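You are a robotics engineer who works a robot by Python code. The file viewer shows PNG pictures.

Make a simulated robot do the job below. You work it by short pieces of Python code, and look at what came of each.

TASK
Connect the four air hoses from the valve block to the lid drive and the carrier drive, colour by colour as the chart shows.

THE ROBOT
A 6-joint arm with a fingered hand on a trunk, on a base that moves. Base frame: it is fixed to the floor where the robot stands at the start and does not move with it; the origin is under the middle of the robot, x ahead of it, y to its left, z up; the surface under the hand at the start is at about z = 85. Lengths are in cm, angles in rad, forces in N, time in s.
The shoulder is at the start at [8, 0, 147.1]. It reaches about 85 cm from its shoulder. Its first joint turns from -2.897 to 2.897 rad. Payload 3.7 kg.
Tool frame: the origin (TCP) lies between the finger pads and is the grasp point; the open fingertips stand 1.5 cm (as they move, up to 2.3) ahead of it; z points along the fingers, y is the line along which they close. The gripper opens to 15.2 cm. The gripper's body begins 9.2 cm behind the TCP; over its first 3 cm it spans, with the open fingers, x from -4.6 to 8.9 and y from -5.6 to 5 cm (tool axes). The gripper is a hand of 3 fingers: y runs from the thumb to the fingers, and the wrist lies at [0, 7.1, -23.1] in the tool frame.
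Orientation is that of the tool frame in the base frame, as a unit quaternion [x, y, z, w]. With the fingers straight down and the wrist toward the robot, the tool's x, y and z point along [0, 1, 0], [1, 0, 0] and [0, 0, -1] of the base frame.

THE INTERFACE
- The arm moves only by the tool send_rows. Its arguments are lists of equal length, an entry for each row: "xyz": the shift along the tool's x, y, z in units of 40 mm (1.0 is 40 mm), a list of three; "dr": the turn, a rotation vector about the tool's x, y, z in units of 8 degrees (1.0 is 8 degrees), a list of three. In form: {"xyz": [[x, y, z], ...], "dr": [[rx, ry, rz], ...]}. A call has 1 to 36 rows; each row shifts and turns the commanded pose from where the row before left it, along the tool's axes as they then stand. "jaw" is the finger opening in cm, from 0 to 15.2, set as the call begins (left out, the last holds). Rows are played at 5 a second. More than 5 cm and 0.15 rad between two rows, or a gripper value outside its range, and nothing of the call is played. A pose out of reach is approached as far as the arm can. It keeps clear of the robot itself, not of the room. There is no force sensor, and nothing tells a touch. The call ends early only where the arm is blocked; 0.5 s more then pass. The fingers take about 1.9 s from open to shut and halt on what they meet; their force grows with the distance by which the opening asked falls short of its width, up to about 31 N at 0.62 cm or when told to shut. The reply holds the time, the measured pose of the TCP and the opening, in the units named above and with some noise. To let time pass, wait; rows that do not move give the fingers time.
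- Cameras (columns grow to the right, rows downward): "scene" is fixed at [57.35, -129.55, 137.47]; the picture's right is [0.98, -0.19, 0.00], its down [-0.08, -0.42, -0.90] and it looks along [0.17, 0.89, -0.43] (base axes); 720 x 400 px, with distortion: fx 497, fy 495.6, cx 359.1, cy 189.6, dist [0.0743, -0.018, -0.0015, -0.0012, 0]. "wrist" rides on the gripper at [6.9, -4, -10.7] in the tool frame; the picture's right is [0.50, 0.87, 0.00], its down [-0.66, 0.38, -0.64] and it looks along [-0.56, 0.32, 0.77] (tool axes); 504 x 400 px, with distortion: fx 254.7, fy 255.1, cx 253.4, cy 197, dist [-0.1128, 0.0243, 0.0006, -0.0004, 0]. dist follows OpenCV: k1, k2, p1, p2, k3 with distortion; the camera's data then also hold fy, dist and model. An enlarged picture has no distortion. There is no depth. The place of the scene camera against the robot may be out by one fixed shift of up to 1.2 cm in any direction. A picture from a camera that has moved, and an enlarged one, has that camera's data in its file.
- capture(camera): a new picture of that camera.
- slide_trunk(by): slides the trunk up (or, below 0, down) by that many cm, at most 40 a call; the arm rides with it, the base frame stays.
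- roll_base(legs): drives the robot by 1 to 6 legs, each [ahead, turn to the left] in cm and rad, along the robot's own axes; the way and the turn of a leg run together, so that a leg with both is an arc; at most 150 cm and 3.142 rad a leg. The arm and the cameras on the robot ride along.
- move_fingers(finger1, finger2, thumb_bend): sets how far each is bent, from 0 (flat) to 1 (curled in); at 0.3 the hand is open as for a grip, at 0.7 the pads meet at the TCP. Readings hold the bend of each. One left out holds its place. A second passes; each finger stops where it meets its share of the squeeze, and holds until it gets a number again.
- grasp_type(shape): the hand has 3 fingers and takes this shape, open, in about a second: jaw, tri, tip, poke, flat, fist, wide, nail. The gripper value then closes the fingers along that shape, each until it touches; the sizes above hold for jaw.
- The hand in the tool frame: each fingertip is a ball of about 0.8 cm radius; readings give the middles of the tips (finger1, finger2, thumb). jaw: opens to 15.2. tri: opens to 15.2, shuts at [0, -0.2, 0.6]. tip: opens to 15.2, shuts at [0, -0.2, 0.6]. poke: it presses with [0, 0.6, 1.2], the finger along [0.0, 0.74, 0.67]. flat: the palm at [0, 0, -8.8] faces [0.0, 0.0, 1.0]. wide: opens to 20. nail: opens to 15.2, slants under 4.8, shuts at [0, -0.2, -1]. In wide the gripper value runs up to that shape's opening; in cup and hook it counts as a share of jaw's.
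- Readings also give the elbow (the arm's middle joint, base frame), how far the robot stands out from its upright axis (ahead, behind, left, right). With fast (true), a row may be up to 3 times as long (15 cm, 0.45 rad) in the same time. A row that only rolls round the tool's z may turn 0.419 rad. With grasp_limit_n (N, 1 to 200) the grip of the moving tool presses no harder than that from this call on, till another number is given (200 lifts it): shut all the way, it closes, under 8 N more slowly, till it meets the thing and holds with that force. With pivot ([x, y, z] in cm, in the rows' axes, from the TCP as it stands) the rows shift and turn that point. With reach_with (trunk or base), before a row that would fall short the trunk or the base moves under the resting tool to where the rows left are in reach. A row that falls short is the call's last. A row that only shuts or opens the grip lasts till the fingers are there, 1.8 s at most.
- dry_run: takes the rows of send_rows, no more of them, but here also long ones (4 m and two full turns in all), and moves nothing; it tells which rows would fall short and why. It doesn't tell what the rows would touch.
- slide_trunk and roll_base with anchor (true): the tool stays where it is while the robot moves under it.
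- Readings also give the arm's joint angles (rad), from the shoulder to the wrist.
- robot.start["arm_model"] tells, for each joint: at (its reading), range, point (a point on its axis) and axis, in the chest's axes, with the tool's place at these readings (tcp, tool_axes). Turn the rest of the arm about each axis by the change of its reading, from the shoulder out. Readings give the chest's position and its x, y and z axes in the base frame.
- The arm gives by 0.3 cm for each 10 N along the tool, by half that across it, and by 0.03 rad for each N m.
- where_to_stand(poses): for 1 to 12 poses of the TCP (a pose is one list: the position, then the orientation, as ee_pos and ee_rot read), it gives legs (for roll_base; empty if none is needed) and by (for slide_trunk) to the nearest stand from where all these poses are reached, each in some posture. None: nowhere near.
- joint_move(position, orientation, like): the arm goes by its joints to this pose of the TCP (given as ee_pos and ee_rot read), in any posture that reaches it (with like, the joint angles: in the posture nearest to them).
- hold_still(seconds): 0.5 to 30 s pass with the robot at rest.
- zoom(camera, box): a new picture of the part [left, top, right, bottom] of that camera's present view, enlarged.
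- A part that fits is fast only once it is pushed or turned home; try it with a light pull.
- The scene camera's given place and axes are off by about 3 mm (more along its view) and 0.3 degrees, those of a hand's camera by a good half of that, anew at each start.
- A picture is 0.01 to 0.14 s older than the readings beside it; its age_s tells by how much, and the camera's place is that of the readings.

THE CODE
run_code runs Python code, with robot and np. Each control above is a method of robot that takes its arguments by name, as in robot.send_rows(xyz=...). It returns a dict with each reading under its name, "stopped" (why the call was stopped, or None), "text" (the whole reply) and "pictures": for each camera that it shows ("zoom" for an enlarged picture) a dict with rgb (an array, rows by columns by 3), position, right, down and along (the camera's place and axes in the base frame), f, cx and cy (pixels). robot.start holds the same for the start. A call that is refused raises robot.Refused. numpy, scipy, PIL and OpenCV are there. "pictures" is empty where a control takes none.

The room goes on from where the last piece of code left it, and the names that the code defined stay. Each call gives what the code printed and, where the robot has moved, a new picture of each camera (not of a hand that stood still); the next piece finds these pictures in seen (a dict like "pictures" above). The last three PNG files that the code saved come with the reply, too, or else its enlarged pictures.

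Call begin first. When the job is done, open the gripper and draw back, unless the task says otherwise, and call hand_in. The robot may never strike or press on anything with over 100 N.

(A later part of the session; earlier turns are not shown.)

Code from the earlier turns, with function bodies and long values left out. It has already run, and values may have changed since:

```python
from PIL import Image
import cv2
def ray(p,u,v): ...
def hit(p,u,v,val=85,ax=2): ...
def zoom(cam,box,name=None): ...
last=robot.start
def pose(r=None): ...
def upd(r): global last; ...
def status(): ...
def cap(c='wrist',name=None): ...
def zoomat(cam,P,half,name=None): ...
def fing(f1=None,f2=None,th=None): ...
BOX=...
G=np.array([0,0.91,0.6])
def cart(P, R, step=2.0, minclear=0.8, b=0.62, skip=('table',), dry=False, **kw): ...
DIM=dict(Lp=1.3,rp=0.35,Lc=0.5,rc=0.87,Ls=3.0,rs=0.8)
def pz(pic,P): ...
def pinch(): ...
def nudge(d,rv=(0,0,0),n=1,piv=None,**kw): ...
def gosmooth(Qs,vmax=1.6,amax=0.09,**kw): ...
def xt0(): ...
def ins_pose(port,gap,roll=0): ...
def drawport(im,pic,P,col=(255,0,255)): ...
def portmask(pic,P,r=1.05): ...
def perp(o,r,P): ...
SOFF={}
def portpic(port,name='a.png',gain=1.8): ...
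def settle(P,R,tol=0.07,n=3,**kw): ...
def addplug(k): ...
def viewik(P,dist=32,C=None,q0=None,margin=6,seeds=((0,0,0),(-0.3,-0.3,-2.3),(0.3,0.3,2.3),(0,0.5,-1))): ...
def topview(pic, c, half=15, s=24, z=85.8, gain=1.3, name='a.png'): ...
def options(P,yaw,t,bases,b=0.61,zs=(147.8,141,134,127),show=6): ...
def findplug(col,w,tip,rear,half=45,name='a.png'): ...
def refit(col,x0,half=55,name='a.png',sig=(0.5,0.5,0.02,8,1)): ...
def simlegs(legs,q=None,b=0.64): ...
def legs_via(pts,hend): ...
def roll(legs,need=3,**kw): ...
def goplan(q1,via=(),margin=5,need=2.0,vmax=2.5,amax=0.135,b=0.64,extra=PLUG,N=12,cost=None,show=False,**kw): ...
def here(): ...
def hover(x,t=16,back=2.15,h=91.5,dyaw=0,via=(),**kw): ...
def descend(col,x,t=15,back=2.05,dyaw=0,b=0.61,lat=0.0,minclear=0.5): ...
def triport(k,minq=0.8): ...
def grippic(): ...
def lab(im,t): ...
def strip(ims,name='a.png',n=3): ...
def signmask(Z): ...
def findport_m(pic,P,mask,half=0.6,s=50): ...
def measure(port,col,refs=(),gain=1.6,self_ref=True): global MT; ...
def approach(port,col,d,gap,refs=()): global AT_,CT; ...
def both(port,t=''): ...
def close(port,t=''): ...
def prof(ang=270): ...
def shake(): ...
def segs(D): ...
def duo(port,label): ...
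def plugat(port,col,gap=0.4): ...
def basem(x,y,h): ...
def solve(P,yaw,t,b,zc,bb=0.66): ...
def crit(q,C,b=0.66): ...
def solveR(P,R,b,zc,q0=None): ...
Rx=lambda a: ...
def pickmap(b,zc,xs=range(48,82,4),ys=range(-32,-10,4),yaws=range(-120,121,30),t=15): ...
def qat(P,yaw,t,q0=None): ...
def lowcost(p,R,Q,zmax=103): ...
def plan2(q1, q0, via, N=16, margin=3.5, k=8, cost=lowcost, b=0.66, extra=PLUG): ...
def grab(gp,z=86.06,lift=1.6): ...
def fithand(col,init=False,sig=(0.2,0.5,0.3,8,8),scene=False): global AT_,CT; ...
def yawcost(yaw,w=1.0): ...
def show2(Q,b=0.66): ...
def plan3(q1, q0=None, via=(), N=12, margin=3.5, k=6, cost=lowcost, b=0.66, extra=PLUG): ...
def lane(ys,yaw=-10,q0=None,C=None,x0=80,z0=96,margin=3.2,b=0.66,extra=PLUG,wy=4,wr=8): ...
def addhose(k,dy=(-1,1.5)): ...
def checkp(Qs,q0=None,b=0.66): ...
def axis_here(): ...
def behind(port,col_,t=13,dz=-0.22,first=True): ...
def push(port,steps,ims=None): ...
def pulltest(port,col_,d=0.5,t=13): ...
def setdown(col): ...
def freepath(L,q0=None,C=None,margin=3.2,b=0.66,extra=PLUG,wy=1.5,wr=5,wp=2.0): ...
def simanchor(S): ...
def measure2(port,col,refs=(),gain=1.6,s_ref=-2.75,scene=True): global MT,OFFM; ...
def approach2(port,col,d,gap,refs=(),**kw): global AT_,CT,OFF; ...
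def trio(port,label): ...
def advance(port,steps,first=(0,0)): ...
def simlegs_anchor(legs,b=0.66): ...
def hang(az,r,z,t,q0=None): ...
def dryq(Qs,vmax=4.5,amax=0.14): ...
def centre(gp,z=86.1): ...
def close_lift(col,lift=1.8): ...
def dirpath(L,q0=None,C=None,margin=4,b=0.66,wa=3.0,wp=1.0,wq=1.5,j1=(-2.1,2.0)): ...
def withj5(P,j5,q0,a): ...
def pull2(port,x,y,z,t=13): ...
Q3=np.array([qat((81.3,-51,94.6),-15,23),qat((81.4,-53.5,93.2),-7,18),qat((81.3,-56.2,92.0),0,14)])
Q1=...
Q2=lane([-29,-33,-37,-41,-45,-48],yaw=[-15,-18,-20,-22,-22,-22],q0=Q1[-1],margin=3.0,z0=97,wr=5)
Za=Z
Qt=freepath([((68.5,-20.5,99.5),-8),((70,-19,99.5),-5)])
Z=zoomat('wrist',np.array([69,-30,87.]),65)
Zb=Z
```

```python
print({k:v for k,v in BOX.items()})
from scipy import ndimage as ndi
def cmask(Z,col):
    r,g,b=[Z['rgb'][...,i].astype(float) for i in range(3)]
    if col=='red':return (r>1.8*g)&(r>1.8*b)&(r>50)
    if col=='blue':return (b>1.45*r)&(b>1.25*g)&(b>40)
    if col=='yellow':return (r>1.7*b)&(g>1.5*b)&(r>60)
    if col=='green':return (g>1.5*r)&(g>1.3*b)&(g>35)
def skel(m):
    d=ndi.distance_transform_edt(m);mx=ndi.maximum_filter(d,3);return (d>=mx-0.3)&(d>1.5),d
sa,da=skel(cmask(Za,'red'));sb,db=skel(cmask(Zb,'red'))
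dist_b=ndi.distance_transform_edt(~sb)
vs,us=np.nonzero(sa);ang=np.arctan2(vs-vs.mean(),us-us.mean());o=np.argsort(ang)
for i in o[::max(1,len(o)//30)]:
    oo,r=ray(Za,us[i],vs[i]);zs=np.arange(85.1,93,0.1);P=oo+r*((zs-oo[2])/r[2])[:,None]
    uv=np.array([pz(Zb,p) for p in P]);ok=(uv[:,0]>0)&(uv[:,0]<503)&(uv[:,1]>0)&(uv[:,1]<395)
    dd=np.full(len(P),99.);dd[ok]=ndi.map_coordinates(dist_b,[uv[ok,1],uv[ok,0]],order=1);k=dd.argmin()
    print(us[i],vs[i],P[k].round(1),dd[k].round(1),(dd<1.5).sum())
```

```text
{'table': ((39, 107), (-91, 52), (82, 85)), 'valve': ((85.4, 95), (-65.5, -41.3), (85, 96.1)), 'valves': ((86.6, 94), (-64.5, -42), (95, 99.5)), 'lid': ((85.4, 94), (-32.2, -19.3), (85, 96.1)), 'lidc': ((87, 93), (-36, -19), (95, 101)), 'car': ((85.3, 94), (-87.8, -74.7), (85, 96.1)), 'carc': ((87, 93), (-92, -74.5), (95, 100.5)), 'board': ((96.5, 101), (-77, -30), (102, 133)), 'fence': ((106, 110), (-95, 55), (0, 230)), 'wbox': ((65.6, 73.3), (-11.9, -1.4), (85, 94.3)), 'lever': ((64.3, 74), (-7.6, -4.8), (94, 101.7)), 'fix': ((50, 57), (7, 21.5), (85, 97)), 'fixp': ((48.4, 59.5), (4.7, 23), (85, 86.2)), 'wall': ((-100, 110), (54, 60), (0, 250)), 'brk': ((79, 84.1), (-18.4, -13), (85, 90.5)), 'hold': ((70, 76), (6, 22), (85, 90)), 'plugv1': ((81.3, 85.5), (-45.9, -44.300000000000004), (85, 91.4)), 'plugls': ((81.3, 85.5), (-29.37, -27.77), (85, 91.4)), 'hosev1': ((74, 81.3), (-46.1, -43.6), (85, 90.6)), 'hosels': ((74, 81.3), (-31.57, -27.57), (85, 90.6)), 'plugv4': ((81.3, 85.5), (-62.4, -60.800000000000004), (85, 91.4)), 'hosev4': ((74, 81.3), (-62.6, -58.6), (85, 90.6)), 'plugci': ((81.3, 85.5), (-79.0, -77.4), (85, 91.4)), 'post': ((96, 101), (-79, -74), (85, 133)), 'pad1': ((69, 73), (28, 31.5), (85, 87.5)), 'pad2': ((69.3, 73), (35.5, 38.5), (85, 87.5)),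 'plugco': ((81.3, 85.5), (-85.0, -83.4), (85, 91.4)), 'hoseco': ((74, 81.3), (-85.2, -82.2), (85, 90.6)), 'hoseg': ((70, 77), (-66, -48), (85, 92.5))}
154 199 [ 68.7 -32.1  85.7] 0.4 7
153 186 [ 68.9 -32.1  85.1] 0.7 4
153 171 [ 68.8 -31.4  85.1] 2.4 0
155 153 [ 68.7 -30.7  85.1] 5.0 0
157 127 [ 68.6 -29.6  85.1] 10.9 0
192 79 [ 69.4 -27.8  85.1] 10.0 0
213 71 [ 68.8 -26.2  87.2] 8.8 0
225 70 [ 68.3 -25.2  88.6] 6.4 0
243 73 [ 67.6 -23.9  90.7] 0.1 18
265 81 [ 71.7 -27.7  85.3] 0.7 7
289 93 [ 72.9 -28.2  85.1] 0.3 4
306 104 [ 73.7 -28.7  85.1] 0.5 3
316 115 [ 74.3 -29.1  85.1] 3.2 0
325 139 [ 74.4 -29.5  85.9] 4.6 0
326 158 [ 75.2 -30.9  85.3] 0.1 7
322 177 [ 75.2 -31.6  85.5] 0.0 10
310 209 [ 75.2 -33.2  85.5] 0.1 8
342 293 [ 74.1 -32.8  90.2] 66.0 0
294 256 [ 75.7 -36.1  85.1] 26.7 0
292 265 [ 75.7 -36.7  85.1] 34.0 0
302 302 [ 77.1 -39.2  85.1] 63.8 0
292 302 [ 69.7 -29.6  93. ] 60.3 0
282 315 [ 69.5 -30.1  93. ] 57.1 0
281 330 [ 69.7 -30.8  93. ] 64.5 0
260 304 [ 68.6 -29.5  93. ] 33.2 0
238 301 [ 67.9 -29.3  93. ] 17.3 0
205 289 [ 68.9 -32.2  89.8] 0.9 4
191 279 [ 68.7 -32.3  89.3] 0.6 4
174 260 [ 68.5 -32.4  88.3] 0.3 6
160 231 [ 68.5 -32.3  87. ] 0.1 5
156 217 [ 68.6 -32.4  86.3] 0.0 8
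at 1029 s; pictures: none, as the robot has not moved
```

```python
Qa=freepath([((66,-19.5,100),-5),((62,-20,101),0),((59.5,-20.5,102),5),((62,-21,105),0),((66,-21.5,107.5),-8),((71,-22.5,109),-12),((76,-25,110),-15),((80,-30,110.5),-15),((82,-36,109),-12),((82.5,-42,105),-10),((82,-48,100),-8)],wp=1.0,margin=3.5);show2(Qa);checkp(Qa)
show2(Q2);show2(Q3)
```

```text
[-1.19  0.38  0.    1.55  0.15 -1.98  1.14] [ 66.  -19.5 100. ] yaw/pitch -9 17 roll 0.01 [('hand-sign', 7.3), ('hand-lever', 7.5)]
[-1.33  0.25  0.    1.75  0.02 -1.98  1.16] [ 62. -20. 101.] yaw/pitch -5 24 roll 0.02 [('hand-sign', 6.7), ('hand-lever', 9.2)]
[-1.42  0.15  0.    1.88 -0.07 -1.98  1.1 ] [ 59.5 -20.5 102. ] yaw/pitch 1 30 roll 0.02 [('hand-sign', 6.9), ('hand-lever', 11.1)]
[-1.41  0.16  0.    1.93 -0.18 -1.98  1.06] [ 62. -21. 105.] yaw/pitch 0 36 roll 0.02 [('hand-sign', 6.0), ('hand-lever', 11.5)]
[-1.35  0.23  0.    1.9  -0.25 -1.98  1.05] [ 66.  -21.5 107.5] yaw/pitch -6 40 roll 0.02 [('hand-sign', 4.8), ('hand-lever', 12.6)]
[-1.24  0.32  0.    1.81 -0.26 -1.98  1.02] [ 71.  -22.5 109. ] yaw/pitch -10 41 roll 0.02 [('hand-sign', 4.4), ('hand-lever', 10.3)]
[-1.11  0.4   0.    1.73 -0.25 -1.98  0.98] [ 76. -25. 110.] yaw/pitch -15 40 roll 0.01 [('hand-sign', 5.3), ('arm-sign', 9.6)]
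[-0.97  0.42  0.    1.72 -0.24 -1.98  0.9 ] [ 80.  -30.  110.5] yaw/pitch -18 40 roll 0.01 [('hand-sign', 3.8), ('arm-sign', 7.8)]
[-0.81  0.38  0.    1.76 -0.18 -1.98  0.78] [ 82. -36. 109.] yaw/pitch -18 38 roll -0.0 [('hand-sign', 3.4), ('arm-sign', 6.6)]
[-0.65  0.38  0.    1.66 -0.08 -1.98  0.8 ] [ 82.6 -42.  105. ] yaw/pitch -25 30 roll -0.01 [('hand-sign', 3.2), ('arm-sign', 5.5)]
[-0.5   0.39  0.    1.52  0.02 -1.97  0.86] [ 81.6 -48.  100.2] yaw/pitch -35 22 roll -0.04 [('hand-sign', 3.2), ('hand-valves', 3.3)]
plug min 2.8 min clear [('hand-sign', 3.1), ('hand-valves', 3.3), ('arm-sign', 4.1), ('hand-valve', 4.2), ('hand-lever', 6.1)]
[-0.78  0.56  0.    1.17  0.23 -1.93  0.84] [ 78.5 -29.   97.4] yaw/pitch -15 8 roll 0.0 [('arm-sign', 4.1), ('hand-sign', 4.3)]
[-0.68  0.59  0.    1.12  0.27 -1.98  0.8 ] [ 79.6 -33.   97. ] yaw/pitch -18 4 roll -0.0 [('arm-sign', 4.0), ('hand-lid', 4.6)]
[-0.59  0.58  0.    1.12  0.26 -1.98  0.75] [ 80.7 -37.   96.5] yaw/pitch -21 3 roll -0.0 [('arm-sign', 3.7), ('hand-lid', 4.2)]
[-0.54  0.47  0.    1.27  0.22 -1.98  0.75] [ 79.9 -41.   95.8] yaw/pitch -24 7 roll -0.0 [('arm-sign', 2.6), ('hand-valve', 4.3)]
[-0.48  0.39  0.    1.41  0.15 -1.98  0.68] [ 80.  -45.   96.3] yaw/pitch -24 12 roll 0.0 [('arm-sign', 2.6), ('hand-sign', 2.8)]
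[-0.42  0.38  0.    1.42  0.12 -1.98  0.67] [ 80.3 -48.   96.3] yaw/pitch -27 13 roll -0.02 [('arm-sign', 2.6), ('hand-sign', 2.6)]
[-0.3   0.44  0.    1.28  0.1  -2.    0.33] [ 81.3 -51.   94.6] yaw/pitch -15 8 roll 0.0 [('arm-sign', 1.9), ('hand-valve', 2.7)]
[-0.23  0.52  0.    1.1   0.04 -2.    0.1 ] [ 81.4 -53.5  93.2] yaw/pitch -7 3 roll 0.0 [('arm-sign', 1.6), ('hand-hoseg', 2.7)]
[-0.17  0.6   0.    0.91 -0.04 -1.96 -0.1 ] [ 81.3 -56.2  92. ] yaw/pitch 0 -1 roll 0.0 [('hand-hosev4', 0.9), ('arm-sign', 1.7)]
at 1029 s; pictures: none, as the robot has not moved
```

```python
def big(Z,g=1.5,s=2):return cv2.resize(np.clip(Z['rgb']*g,0,255).astype(np.uint8),None,fx=s,fy=s,interpolation=cv2.INTER_CUBIC)
gosmooth(Qa[:3],vmax=1,amax=0.06);Z1=zoomat('wrist',np.array([68,-31,88.]),65);print(last['fingertips'])
gosmooth(Qa[3:5],vmax=1,amax=0.06);Z2=zoomat('wrist',np.array([68,-31,88.]),65);print(last['fingertips'])
Image.fromarray(np.hstack([big(Z1,1.5,1.5),big(Z2,1.5,1.5)])).save('a.png')
```

```text
18 rows
p [ 58.27 -20.59 101.57] z [ 0.7   0.03 -0.71] x [-0.03  1.    0.01] open 3.77 q [-1.42  0.15  0.    1.89 -0.07 -1.99  1.1 ] base [26.01, -49.67, -0.263] chest z 147.78
[[1.12, 0.64, 0.58], [-1.34, 0.81, 0.78], [0.01, 2.95, -4.05]]
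15 rows
p [ 64.89 -21.48 107.04] z [ 0.82 -0.05 -0.57] x [0.08 1.   0.02] open 3.75 q [-1.35  0.23  0.    1.9  -0.25 -1.99  1.04] base [26.01, -49.67, -0.263] chest z 147.78
[[1.12, 0.64, 0.58], [-1.36, 0.74, 0.81], [0.0, 2.93, -3.86]]
at 1036 s; pictures: scene, wrist, a.png
```

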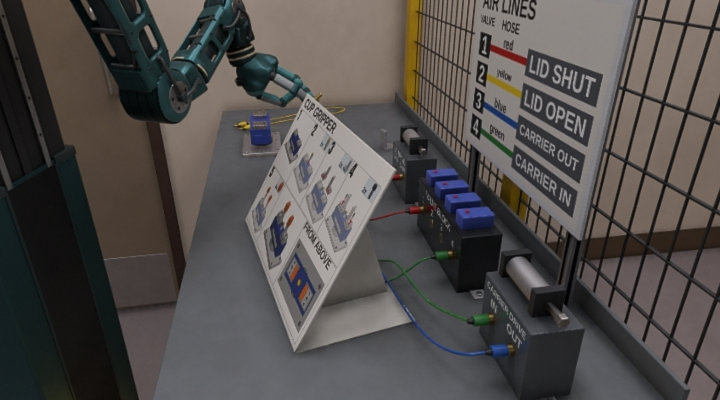

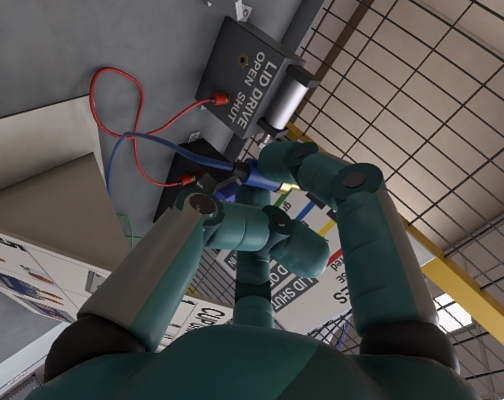

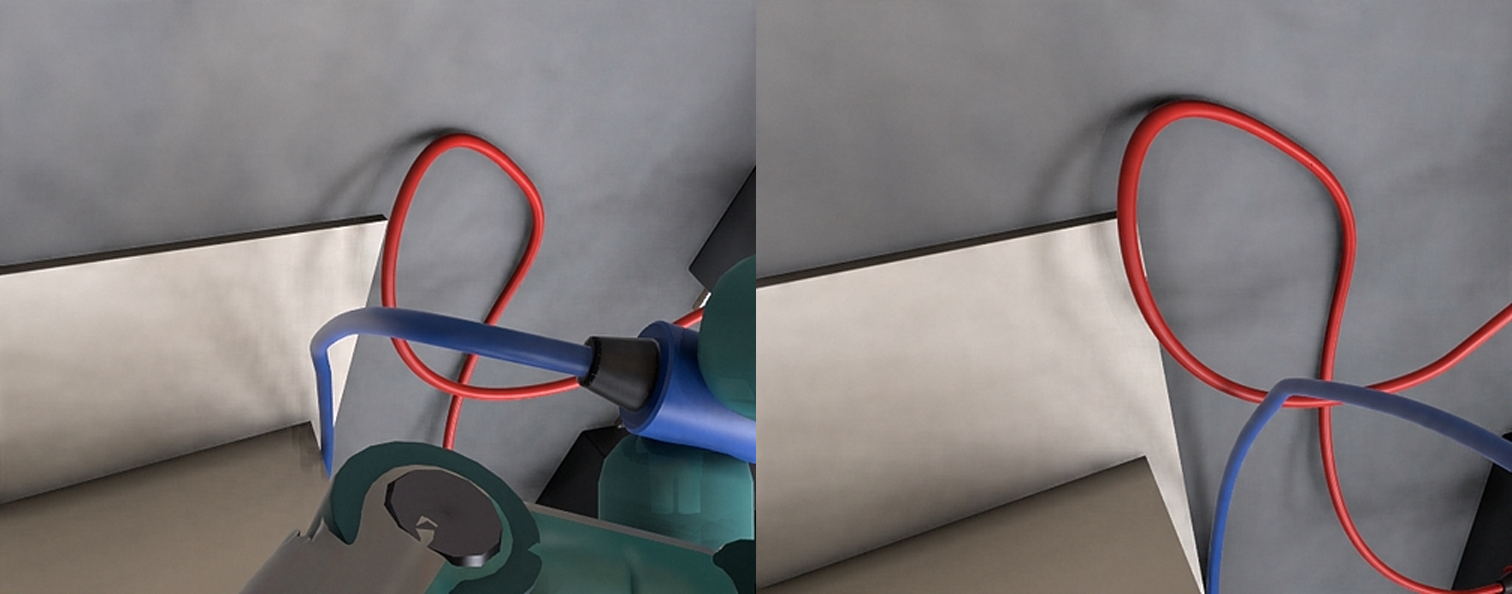

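```python
i1=lab(grippic(),'now');fithand('blue');strip([i1],'b.png')
```

```text
in hand [ 0.17  2.08  1.53 86.7  13.62] 392
tips [[1.12, 0.64, 0.58], [-1.36, 0.74, 0.81]]
at 1036 s; pictures: a.png, b.png
```

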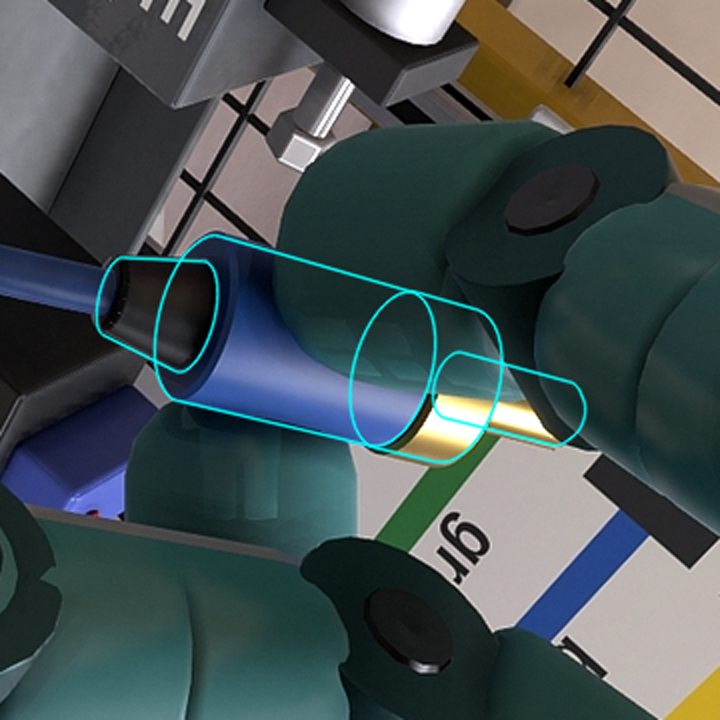

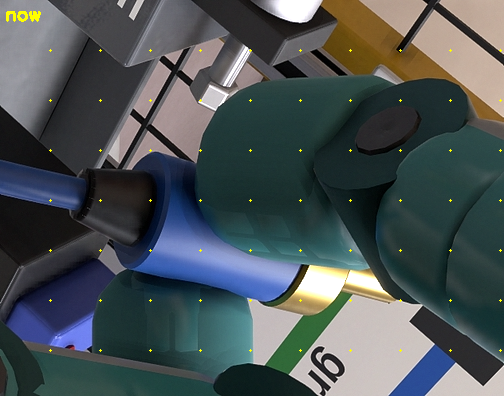

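```python
Qb=freepath([((70.5,-23,106),-10),((75,-25.5,106),-15),((79,-30,105.5),-15),((81.5,-36,104),-15),((82,-42,101),-15),((81,-47,97.5),-20)],wp=1.0,margin=3.5);show2(Qb)
Q3c=np.array(Q3);Q3c[:,5]=np.maximum(Q3c[:,5],-1.995)
m=checkp(np.vstack([Qb,Q3c[:1]]))
if m>1.7:
    gosmooth(Qb[:4],vmax=1.1,amax=0.06);print(last['fingertips'])
```

```text
[-1.2   0.31  0.    1.77 -0.16 -1.98  1.02] [ 70.5 -23.  106. ] yaw/pitch -9 35 roll 0.01 [('hand-sign', 3.7), ('hand-lever', 9.4)]
[-1.07  0.41  0.    1.64 -0.11 -1.98  1.06] [ 75.  -25.5 106. ] yaw/pitch -17 32 roll 0.01 [('hand-sign', 3.3), ('arm-sign', 7.7)]
[-0.92  0.47  0.    1.54 -0.06 -1.98  1.06] [ 79.  -30.  105.5] yaw/pitch -24 28 roll -0.0 [('hand-sign', 3.3), ('arm-sign', 6.5)]
[-0.75  0.44  0.    1.56 -0.02 -1.98  0.89] [ 81.5 -36.  104. ] yaw/pitch -23 26 roll -0.0 [('hand-sign', 3.4), ('hand-lidc', 5.0)]
[-0.61  0.41  0.    1.53  0.03 -1.98  0.81] [ 81.8 -42.  101.2] yaw/pitch -26 22 roll -0.02 [('hand-sign', 3.3), ('hand-valves', 3.9)]
[-0.48  0.39  0.    1.45  0.11 -1.96  0.86] [ 80.7 -47.   97.7] yaw/pitch -34 16 roll -0.01 [('arm-sign', 3.2), ('hand-sign', 3.3)]
plug min 1.0 min clear [('arm-sign', 1.9), ('hand-valve', 2.4), ('hand-sign', 3.0), ('hand-valves', 3.5), ('hand-hoseg', 3.6)]
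27 rows
p [ 80.63 -35.46 103.87] z [ 0.61 -0.27 -0.75] x [ 0.4   0.92 -0.  ] open 3.78 q [-0.76  0.44  0.    1.55 -0.02 -1.98  0.9 ] base [26.01, -49.67, -0.263] chest z 147.78
[[1.12, 0.64, 0.58], [-1.36, 0.74, 0.81], [-0.02, 2.94, -4.02]]
at 1042 s; pictures: scene, wrist
```

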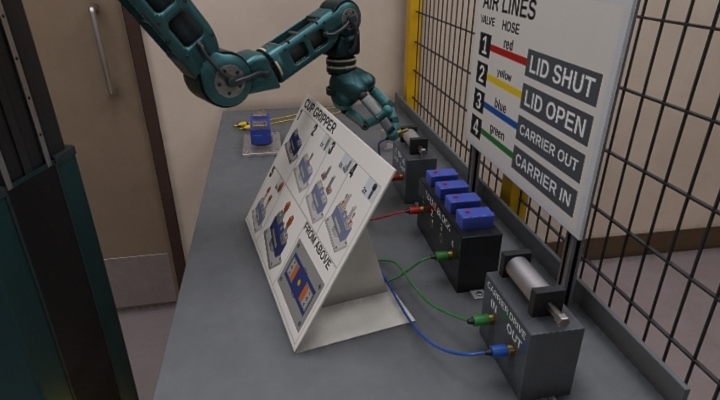

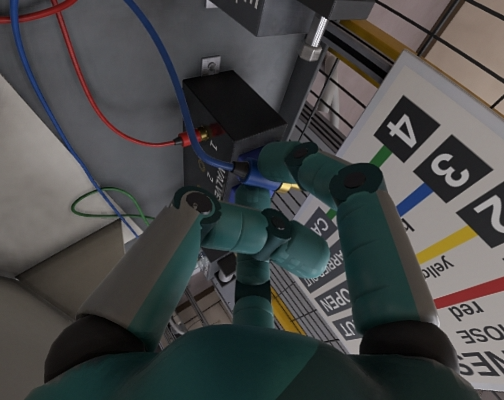

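```python
Z=zoom('wrist',[0,0,200,158]);Image.fromarray(big(Z)).save('a.png')
for uv in [(15,10),(30,80),(100,190),(0,22),(60,5)]:print(uv,hit(cap('wrist'),*uv,85.3).round(1))
```

```text
(15, 10) [ 73.2 -33.5  85.3]
(30, 80) [ 72.  -38.5  85.3]
(100, 190) [ 73.3 -54.9  85.3]
(0, 22) [ 72.1 -34.2  85.3]
(60, 5) [ 76.  -33.4  85.3]
at 1042 s; pictures: a.png
```

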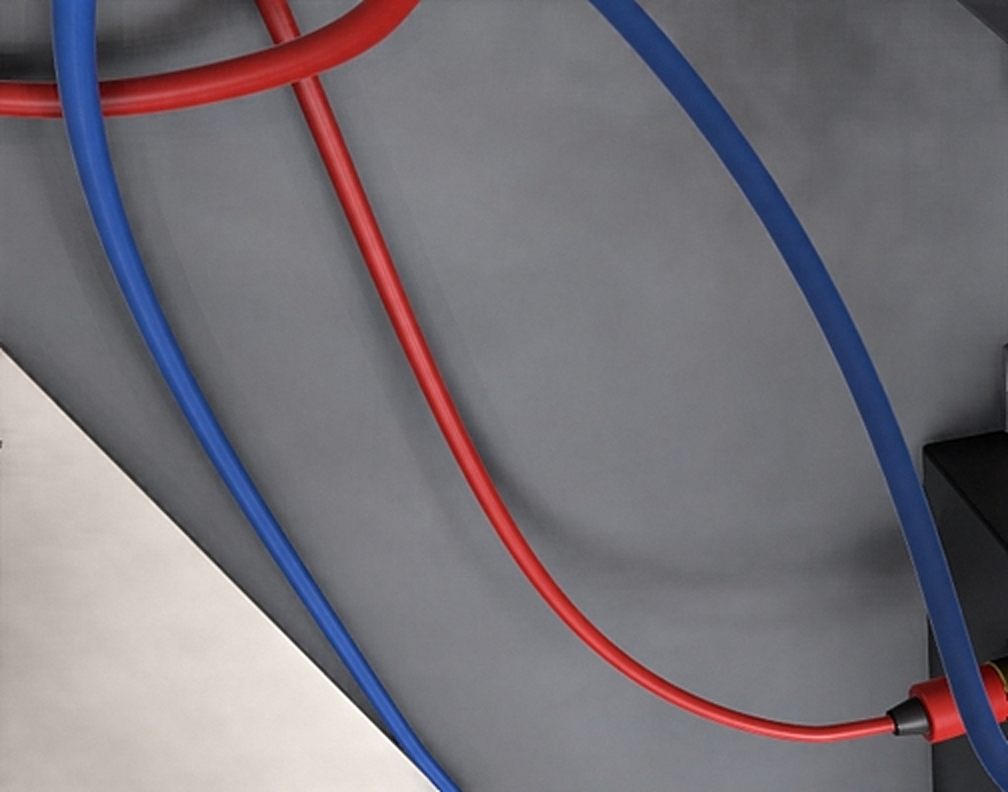

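```python
Qc=np.vstack([Qb[4:],Q3c]);checkp(Qc)
gosmooth(Qc,vmax=0.9,amax=0.05);print(pinch(),last['fingertips']);x=fithand('blue')
print(ins_pose('v3',1.3))
```

```text
plug min 0.8 min clear [('hand-hosev4', 0.9), ('arm-sign', 1.6), ('hand-hoseg', 1.9), ('hand-plugv4', 2.0), ('hand-valve', 2.4)]
35 rows
p [ 80.19 -55.99  92.11] z [ 0.24  0.   -0.97] x [-0.  1.  0.] open 3.77 q [-0.17  0.6   0.    0.9  -0.04 -1.96 -0.1 ] base [26.01, -49.67, -0.263] chest z 147.78
[ 81.22 -55.99  91.74] [[1.12, 0.64, 0.58], [-1.32, 0.67, 0.67], [-0.02, 2.88, -3.87]]
in hand [ 0.05  2.11  1.49 86.32 11.39] 164
tips [[1.12, 0.64, 0.58], [-1.32, 0.67, 0.67]]
(array([ 80.36, -55.99,  91.7 ]), array([[ 0.06,  0.98,  0.2 ],
       [ 1.  , -0.06, -0.01],
       [-0.  ,  0.2 , -0.98]]))
at 1049 s; pictures: scene, wrist, a.png
```

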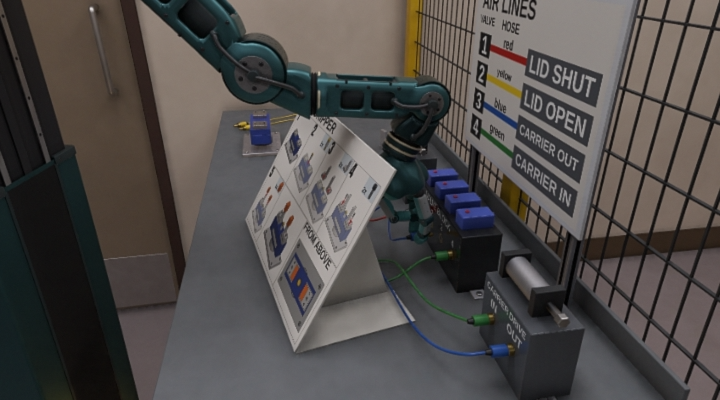

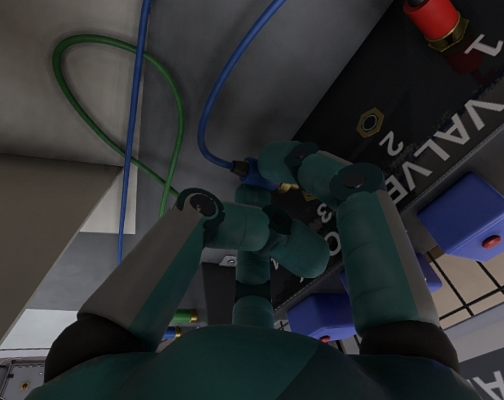

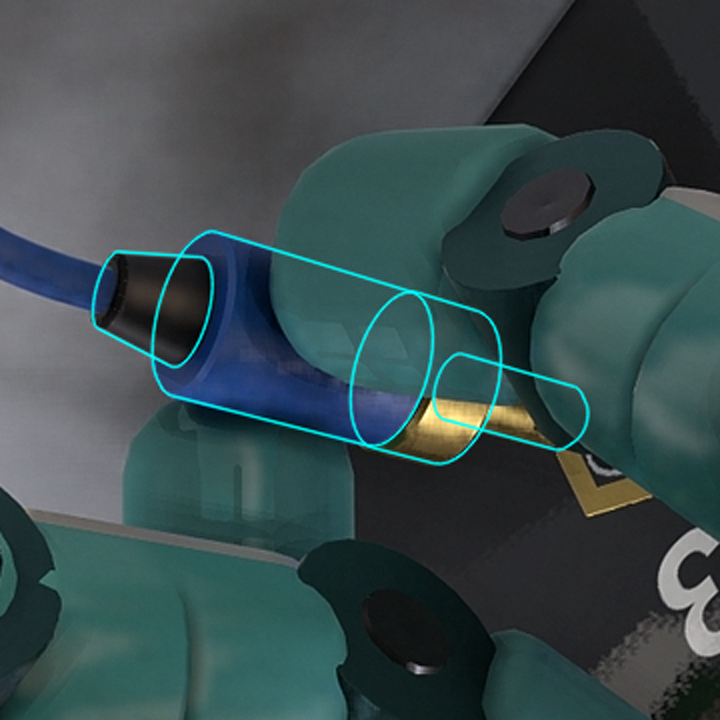

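```python
p,R=ins_pose('v3',1.5);P=p+R@G-np.array([0,0.35,0.15])
cart(P,R,step=0.8,b=0.66,skip=('table','hosev4','hoseg'),minclear=0.5)
simanchor([0,0.5,1.0,1.5,2.0]); print(last['robot x, y, heading']); print(SOFF)
```

```text
cart: worst ('hand-plugv4', 1.5) ikerr 0.0 q [-0.17  0.66  0.    0.76 -0.02 -1.92 -0.03]
  pinch [ 81.29 -56.39  91.22] ang err [ 0.22  0.02 -0.09]
0 [-0.17  0.66  0.    0.76 -0.02 -1.92 -0.03] 0.0 [('hand-hosev4', 0.3), ('hand-hoseg', 1.4), ('hand-plugv4', 1.6)]
0.5 [-0.17  0.64  0.    0.81 -0.02 -1.94 -0.03] 0.0 [('hand-hosev4', 0.3), ('hand-hoseg', 1.4), ('hand-plugv4', 1.6)]
1.0 [-0.17  0.61  0.    0.86 -0.02 -1.97 -0.03] 0.0 [('hand-hosev4', 0.3), ('hand-hoseg', 1.4), ('arm-sign', 1.5)]
1.5 [-0.18  0.59  0.    0.9  -0.02 -1.99 -0.03] 0.0 [('hand-hosev4', 0.3), ('arm-sign', 1.2), ('hand-hoseg', 1.4)]
2.0 [-0.18  0.57  0.    0.94 -0.02 -2.   -0.03] 0.0 [('hand-hosev4', 0.3), ('arm-sign', 1.0), ('hand-hoseg', 1.4)]
[26.01, -49.67, -0.263]
{'v1': array([-0.08,  0.01, -0.03]), 'ls': array([-0.13,  0.  , -0.08]), 'v4': array([-0.08, -0.03, -0.09]), 'ci': array([-0.1 ,  0.01, -0.05]), 'co': array([-0.11,  0.02, -0.05])}
at 1050 s; pictures: scene, wrist
```

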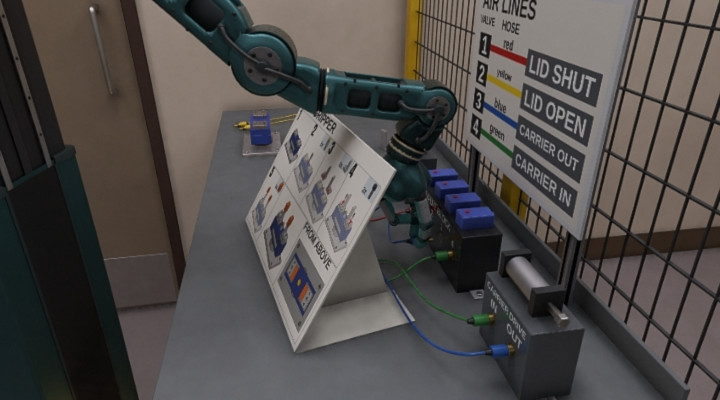

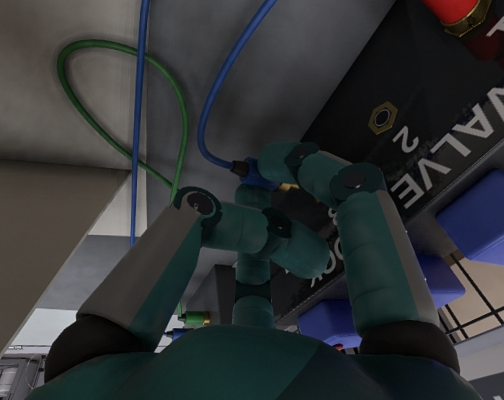

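```python
r=upd(robot.roll_base(legs=[[1.0,0]],anchor=True));status();print(pinch(),last['fingertips'])
SOFF['v3']=np.array([-0.08,-0.02,-0.07])
d,xf=measure('v3','blue',refs=('v2',))
```

```text
p [ 80.14 -56.56  91.6 ] z [ 0.2  -0.02 -0.98] x [ 0.06  1.   -0.  ] open 3.76 q [-0.17  0.6   0.    0.87 -0.02 -1.97 -0.04] base [26.87, -50.14, -0.265] chest z 147.67
[ 81.15 -56.62  91.19] [[1.12, 0.64, 0.58], [-1.32, 0.67, 0.67], [0.06, 3.04, -3.88]]
  ref v2 [ 0.   -0.25 -0.29] 0.94 0.46
  self [ 0.  -0.3 -0.3] visible 0.02 q 0.61
cam off [0.07 0.15 0.08] | yaw,pitch [-0.4  -1.11] 
TIP - PORT [-1.55 -0.26 -0.06] collar - port [-2.93 -0.25 -0.03] | in tool [0.22 2.   1.47] [0.05 0.97 0.22] pinch [ 81.15 -56.62  91.19] j4 0.871
at 1051 s; pictures: scene, wrist, a.png
```

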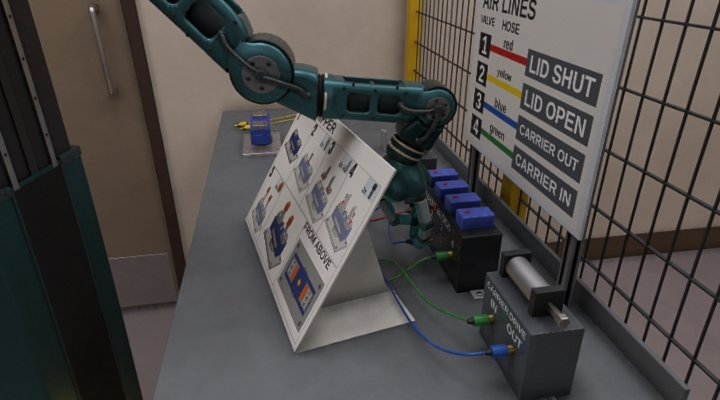

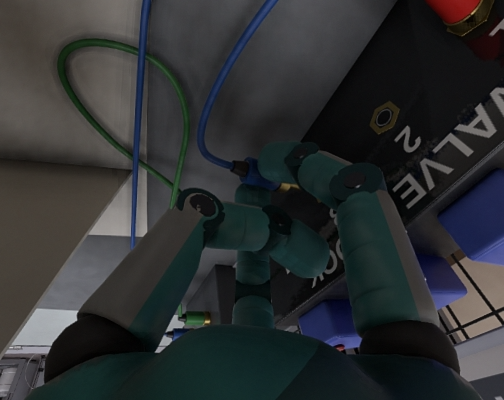

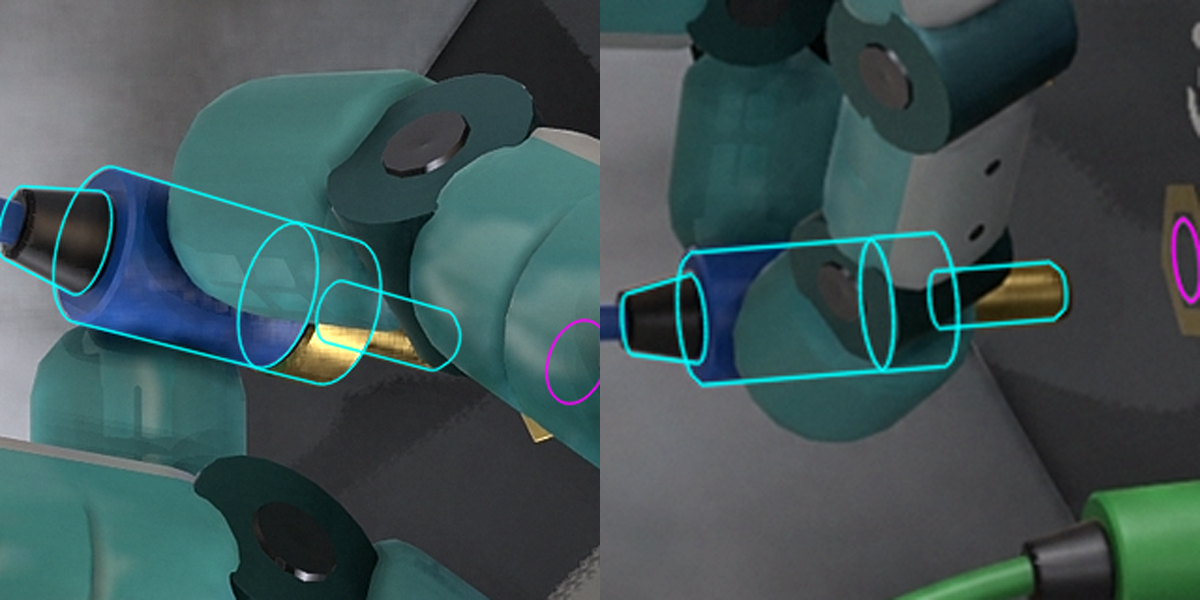

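```python
d,xf=approach('v3','blue',d,0.5,refs=('v2',))
```

```text
ref v2 [ 0.    0.01 -0.03] 0.9 0.36
  self [ 0.    0.08 -0.06] visible 0.25 q 0.94
cam off [-0.05 -0.04  0.08] | yaw,pitch [-1.11 -1.91] 
TIP - PORT [-0.49 -0.1  -0.02] collar - port [-1.87 -0.08  0.03] | in tool [0.34 2.22 1.49] [0.04 0.97 0.23] pinch [ 82.1  -56.35  91.22] j4 0.777
at 1052 s; pictures: scene, wrist, a.png
```

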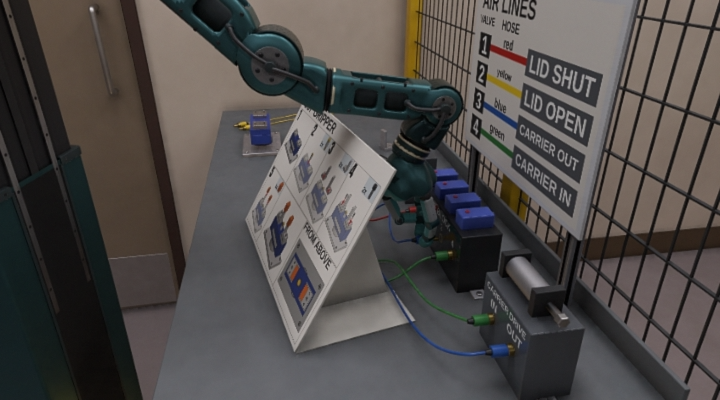

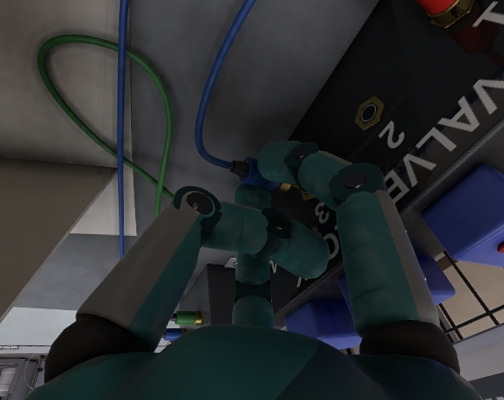

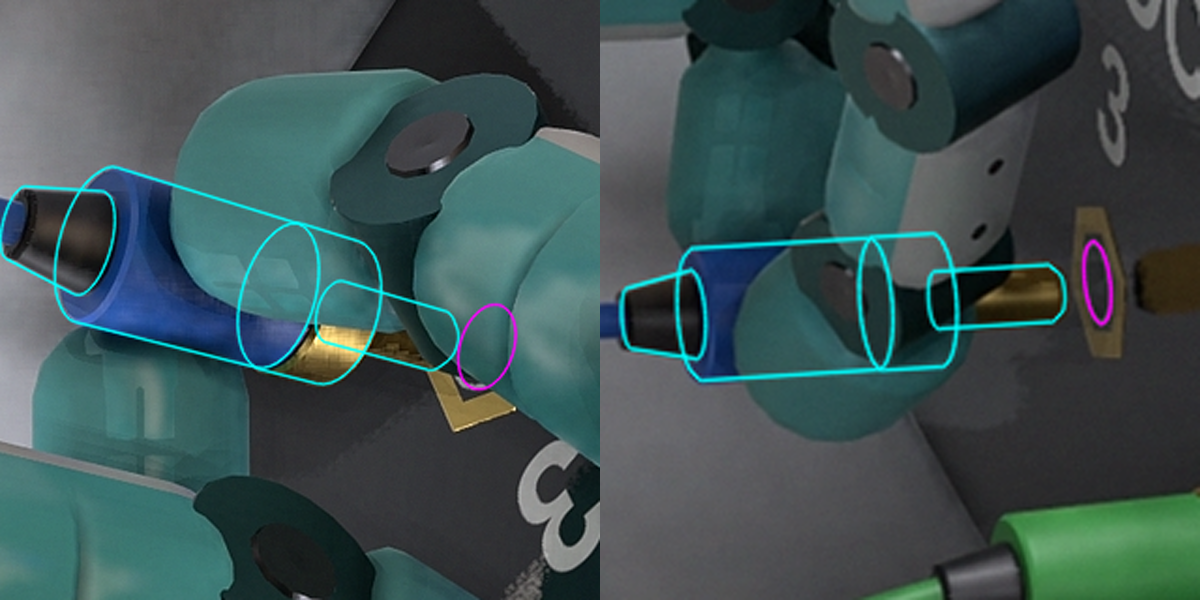

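```python
print(last['chest position']);advance('v3',(0.3,0.45),(0.09,0.03))
```

```text
[27.03, -50.01, 147.67]
adv 0.3 [ 82.44 -56.28  91.21] [[1.12, 0.64, 0.58], [-1.32, 0.67, 0.67]] [26.91, -49.92, 147.67] [('hand-hosev4', 0.8)]
adv 0.45 [ 82.86 -56.26  91.36] [[1.12, 0.64, 0.58], [-1.32, 0.67, 0.67]] [26.87, -49.93, 147.67] [('hand-hosev4', 1.0)]
at 1053 s; pictures: scene, wrist, a.png
```

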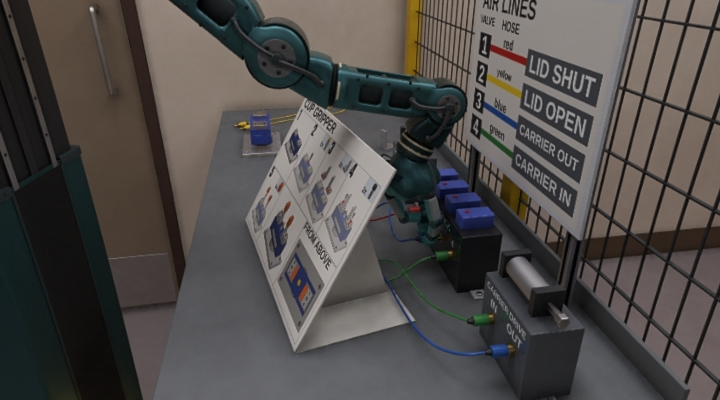

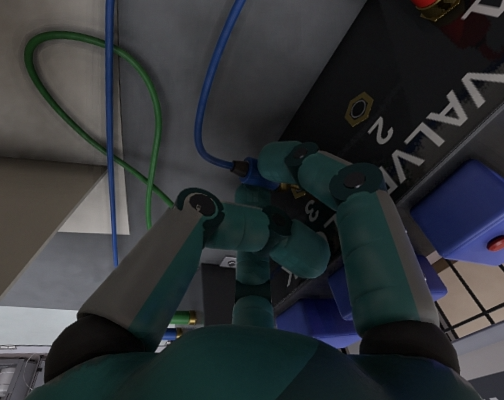

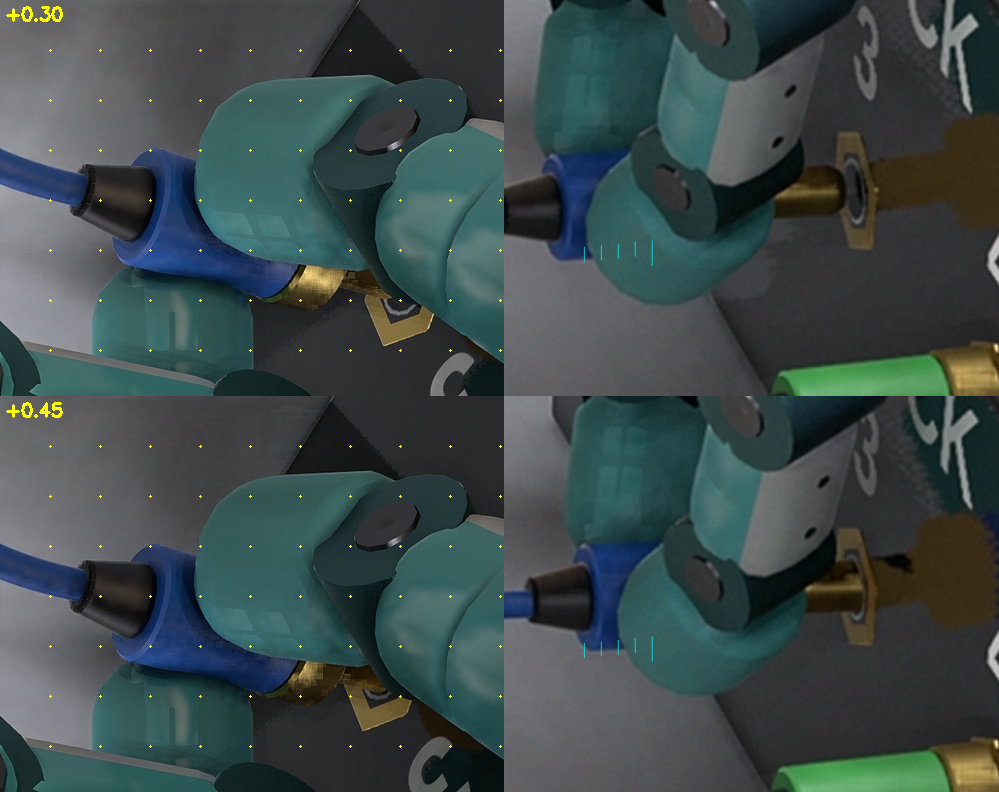

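```python
advance('v3',(0.4,0.4))
```

```text
adv 0.4 [ 83.16 -56.29  91.4 ] [[1.12, 0.64, 0.58], [-1.21, 0.69, 0.65]] [26.79, -50.02, 147.79] [('hand-valve', 0.8)]
adv 0.4 [ 83.46 -56.24  91.32] [[1.12, 0.64, 0.58], [-1.21, 0.69, 0.65]] [26.78, -50.03, 147.79] [('hand-valve', 0.4)]
at 1055 s; pictures: scene, wrist, a.png
```

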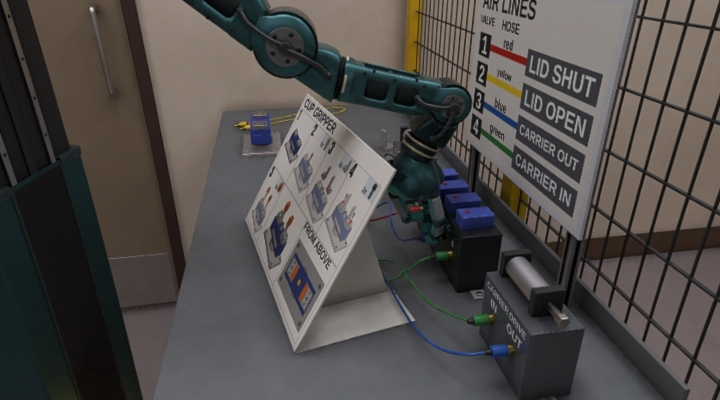

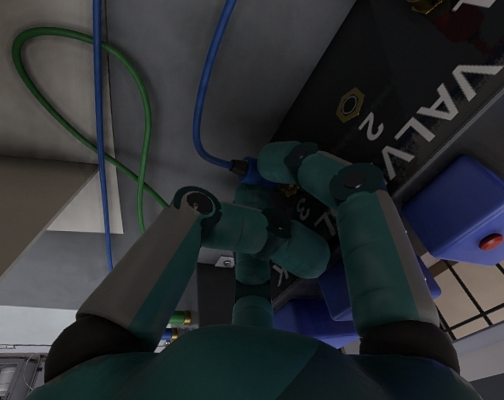

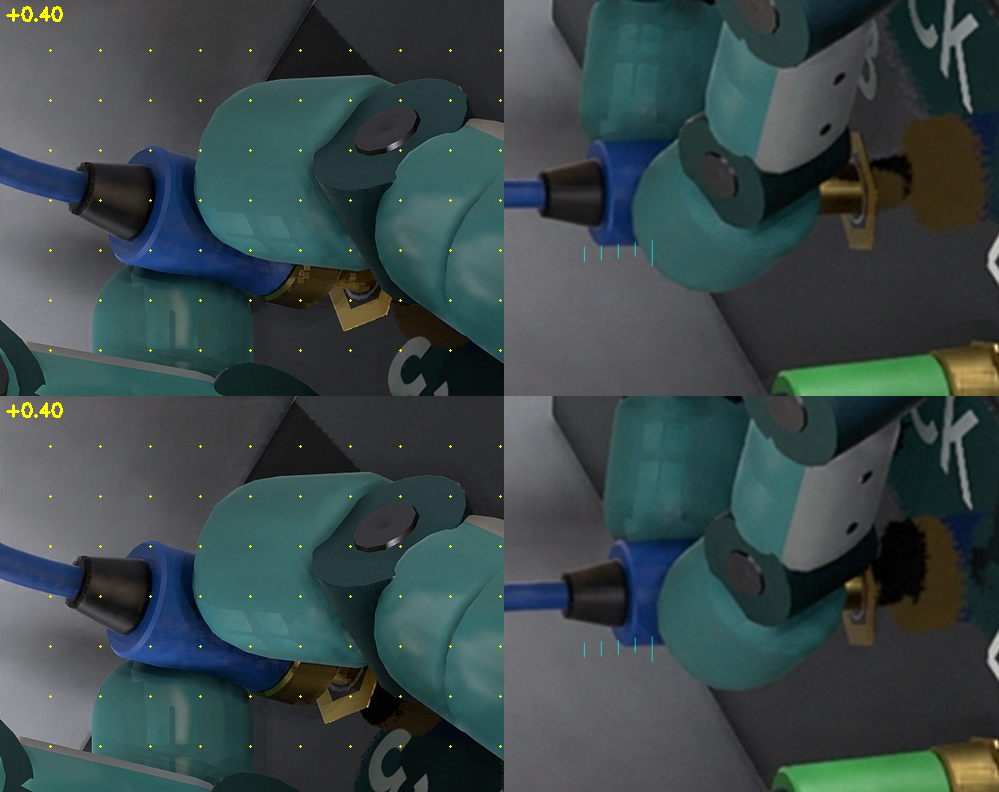

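```python
print(DIM)
d,xf=measure('v3','blue',refs=('v2',))
```

```text
{'Lp': np.float64(1.3850187517265127), 'rp': np.float64(0.3125407490327208), 'Lc': np.float64(0.6608125321983475), 'rc': np.float64(0.7275241508264719), 'Ls': np.float64(2.753964967470234), 'rs': np.float64(0.7184000644662026)}
  ref v2 [ 0.   -0.09 -0.13] 0.91 0.36
  self [ 0.   -0.02 -0.16] visible 0.23 q 0.96
cam off [-0.    0.01  0.1 ] | yaw,pitch [-1.15 -3.72] 
TIP - PORT [ 0.68  0.03 -0.06] collar - port [-0.7   0.06  0.03] | in tool [0.29 1.97 1.55] [0.04 0.96 0.26] pinch [ 83.46 -56.24  91.32] j4 0.583
at 1055 s; pictures: a.png
```

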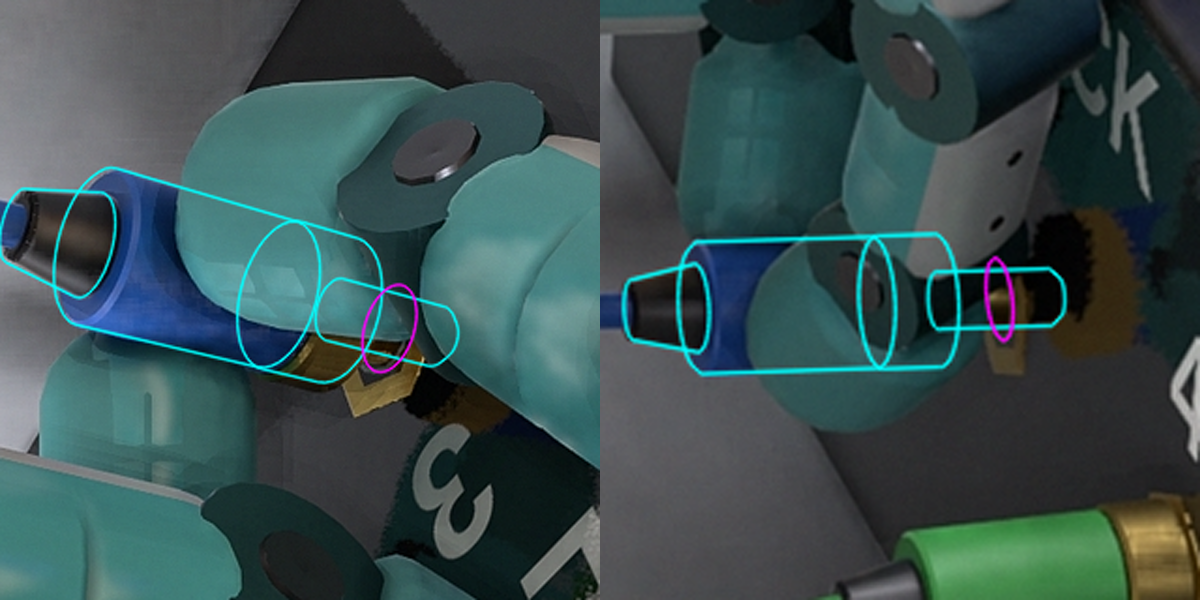

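```python
advance('v3',(0.3,))
```

```text
adv 0.3 [ 83.63 -56.2   91.34] [[1.12, 0.64, 0.58], [-1.21, 0.69, 0.65]] [26.67, -50.06, 147.7] [('hand-valve', 0.2)]
at 1055 s; pictures: scene, wrist, a.png
```

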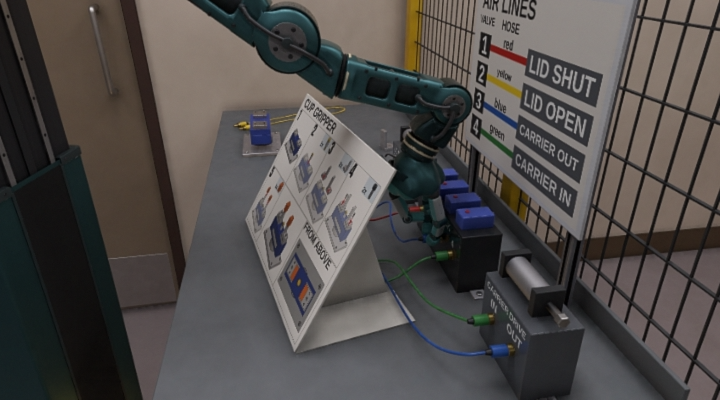

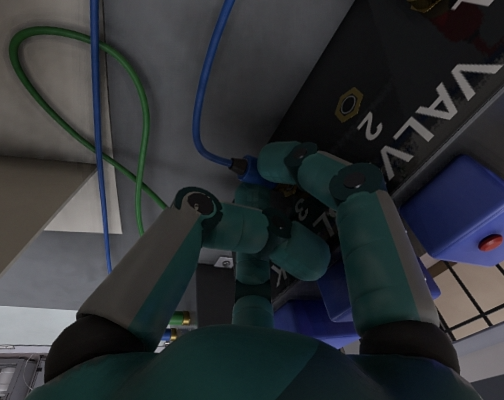

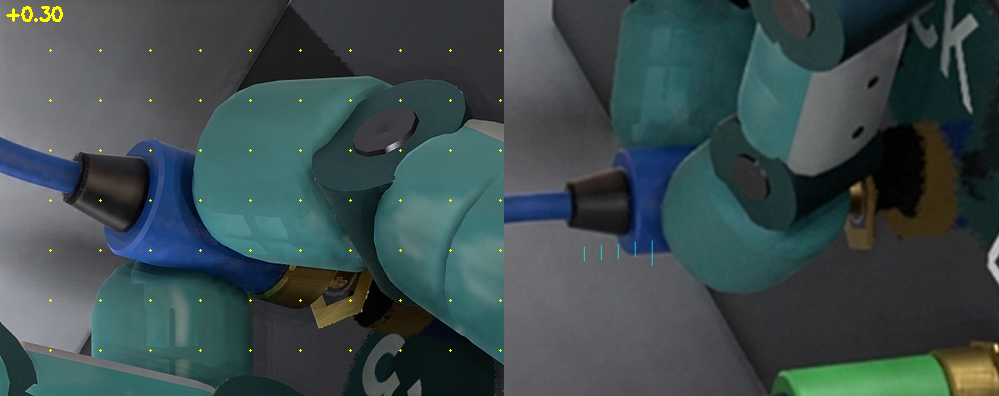

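```python
nudge((-0.2,0,0),n=1);p,R=pose();COL=p+R@MT[0];print('COL',COL,pinch(),last['chest position'])
fing(0.64,0.66,None);nudge((-0.7,0,0),n=2);fing(0.625,0.625,None)
x,im=plugat('v3','blue',0.5);Image.fromarray(im).save('b.png');Image.fromarray(trio('v3','open')).save('a.png');print(pinch())
```

```text
COL [ 84.88 -55.99  90.66] [ 83.64 -56.19  91.38] [26.88, -50.01, 147.67]
[0.66, 0.67, 1.0] [[1.41, 0.87, 0.61], [-1.21, 0.69, 0.65], [0.03, 3.03, -4.16]] 3.88
[0.62, 0.62, 1.0] [[1.97, 1.21, 0.58], [-2.1, 1.28, 0.72], [0.04, 2.88, -4.06]] 3.83
plug [ 84.74 -55.93  90.93   9.09  15.49] 493 rear [ 82.12 -56.35  90.2 ]
[ 83.25 -56.33  91.35]
at 1059 s; pictures: scene, wrist, b.png, a.png
```

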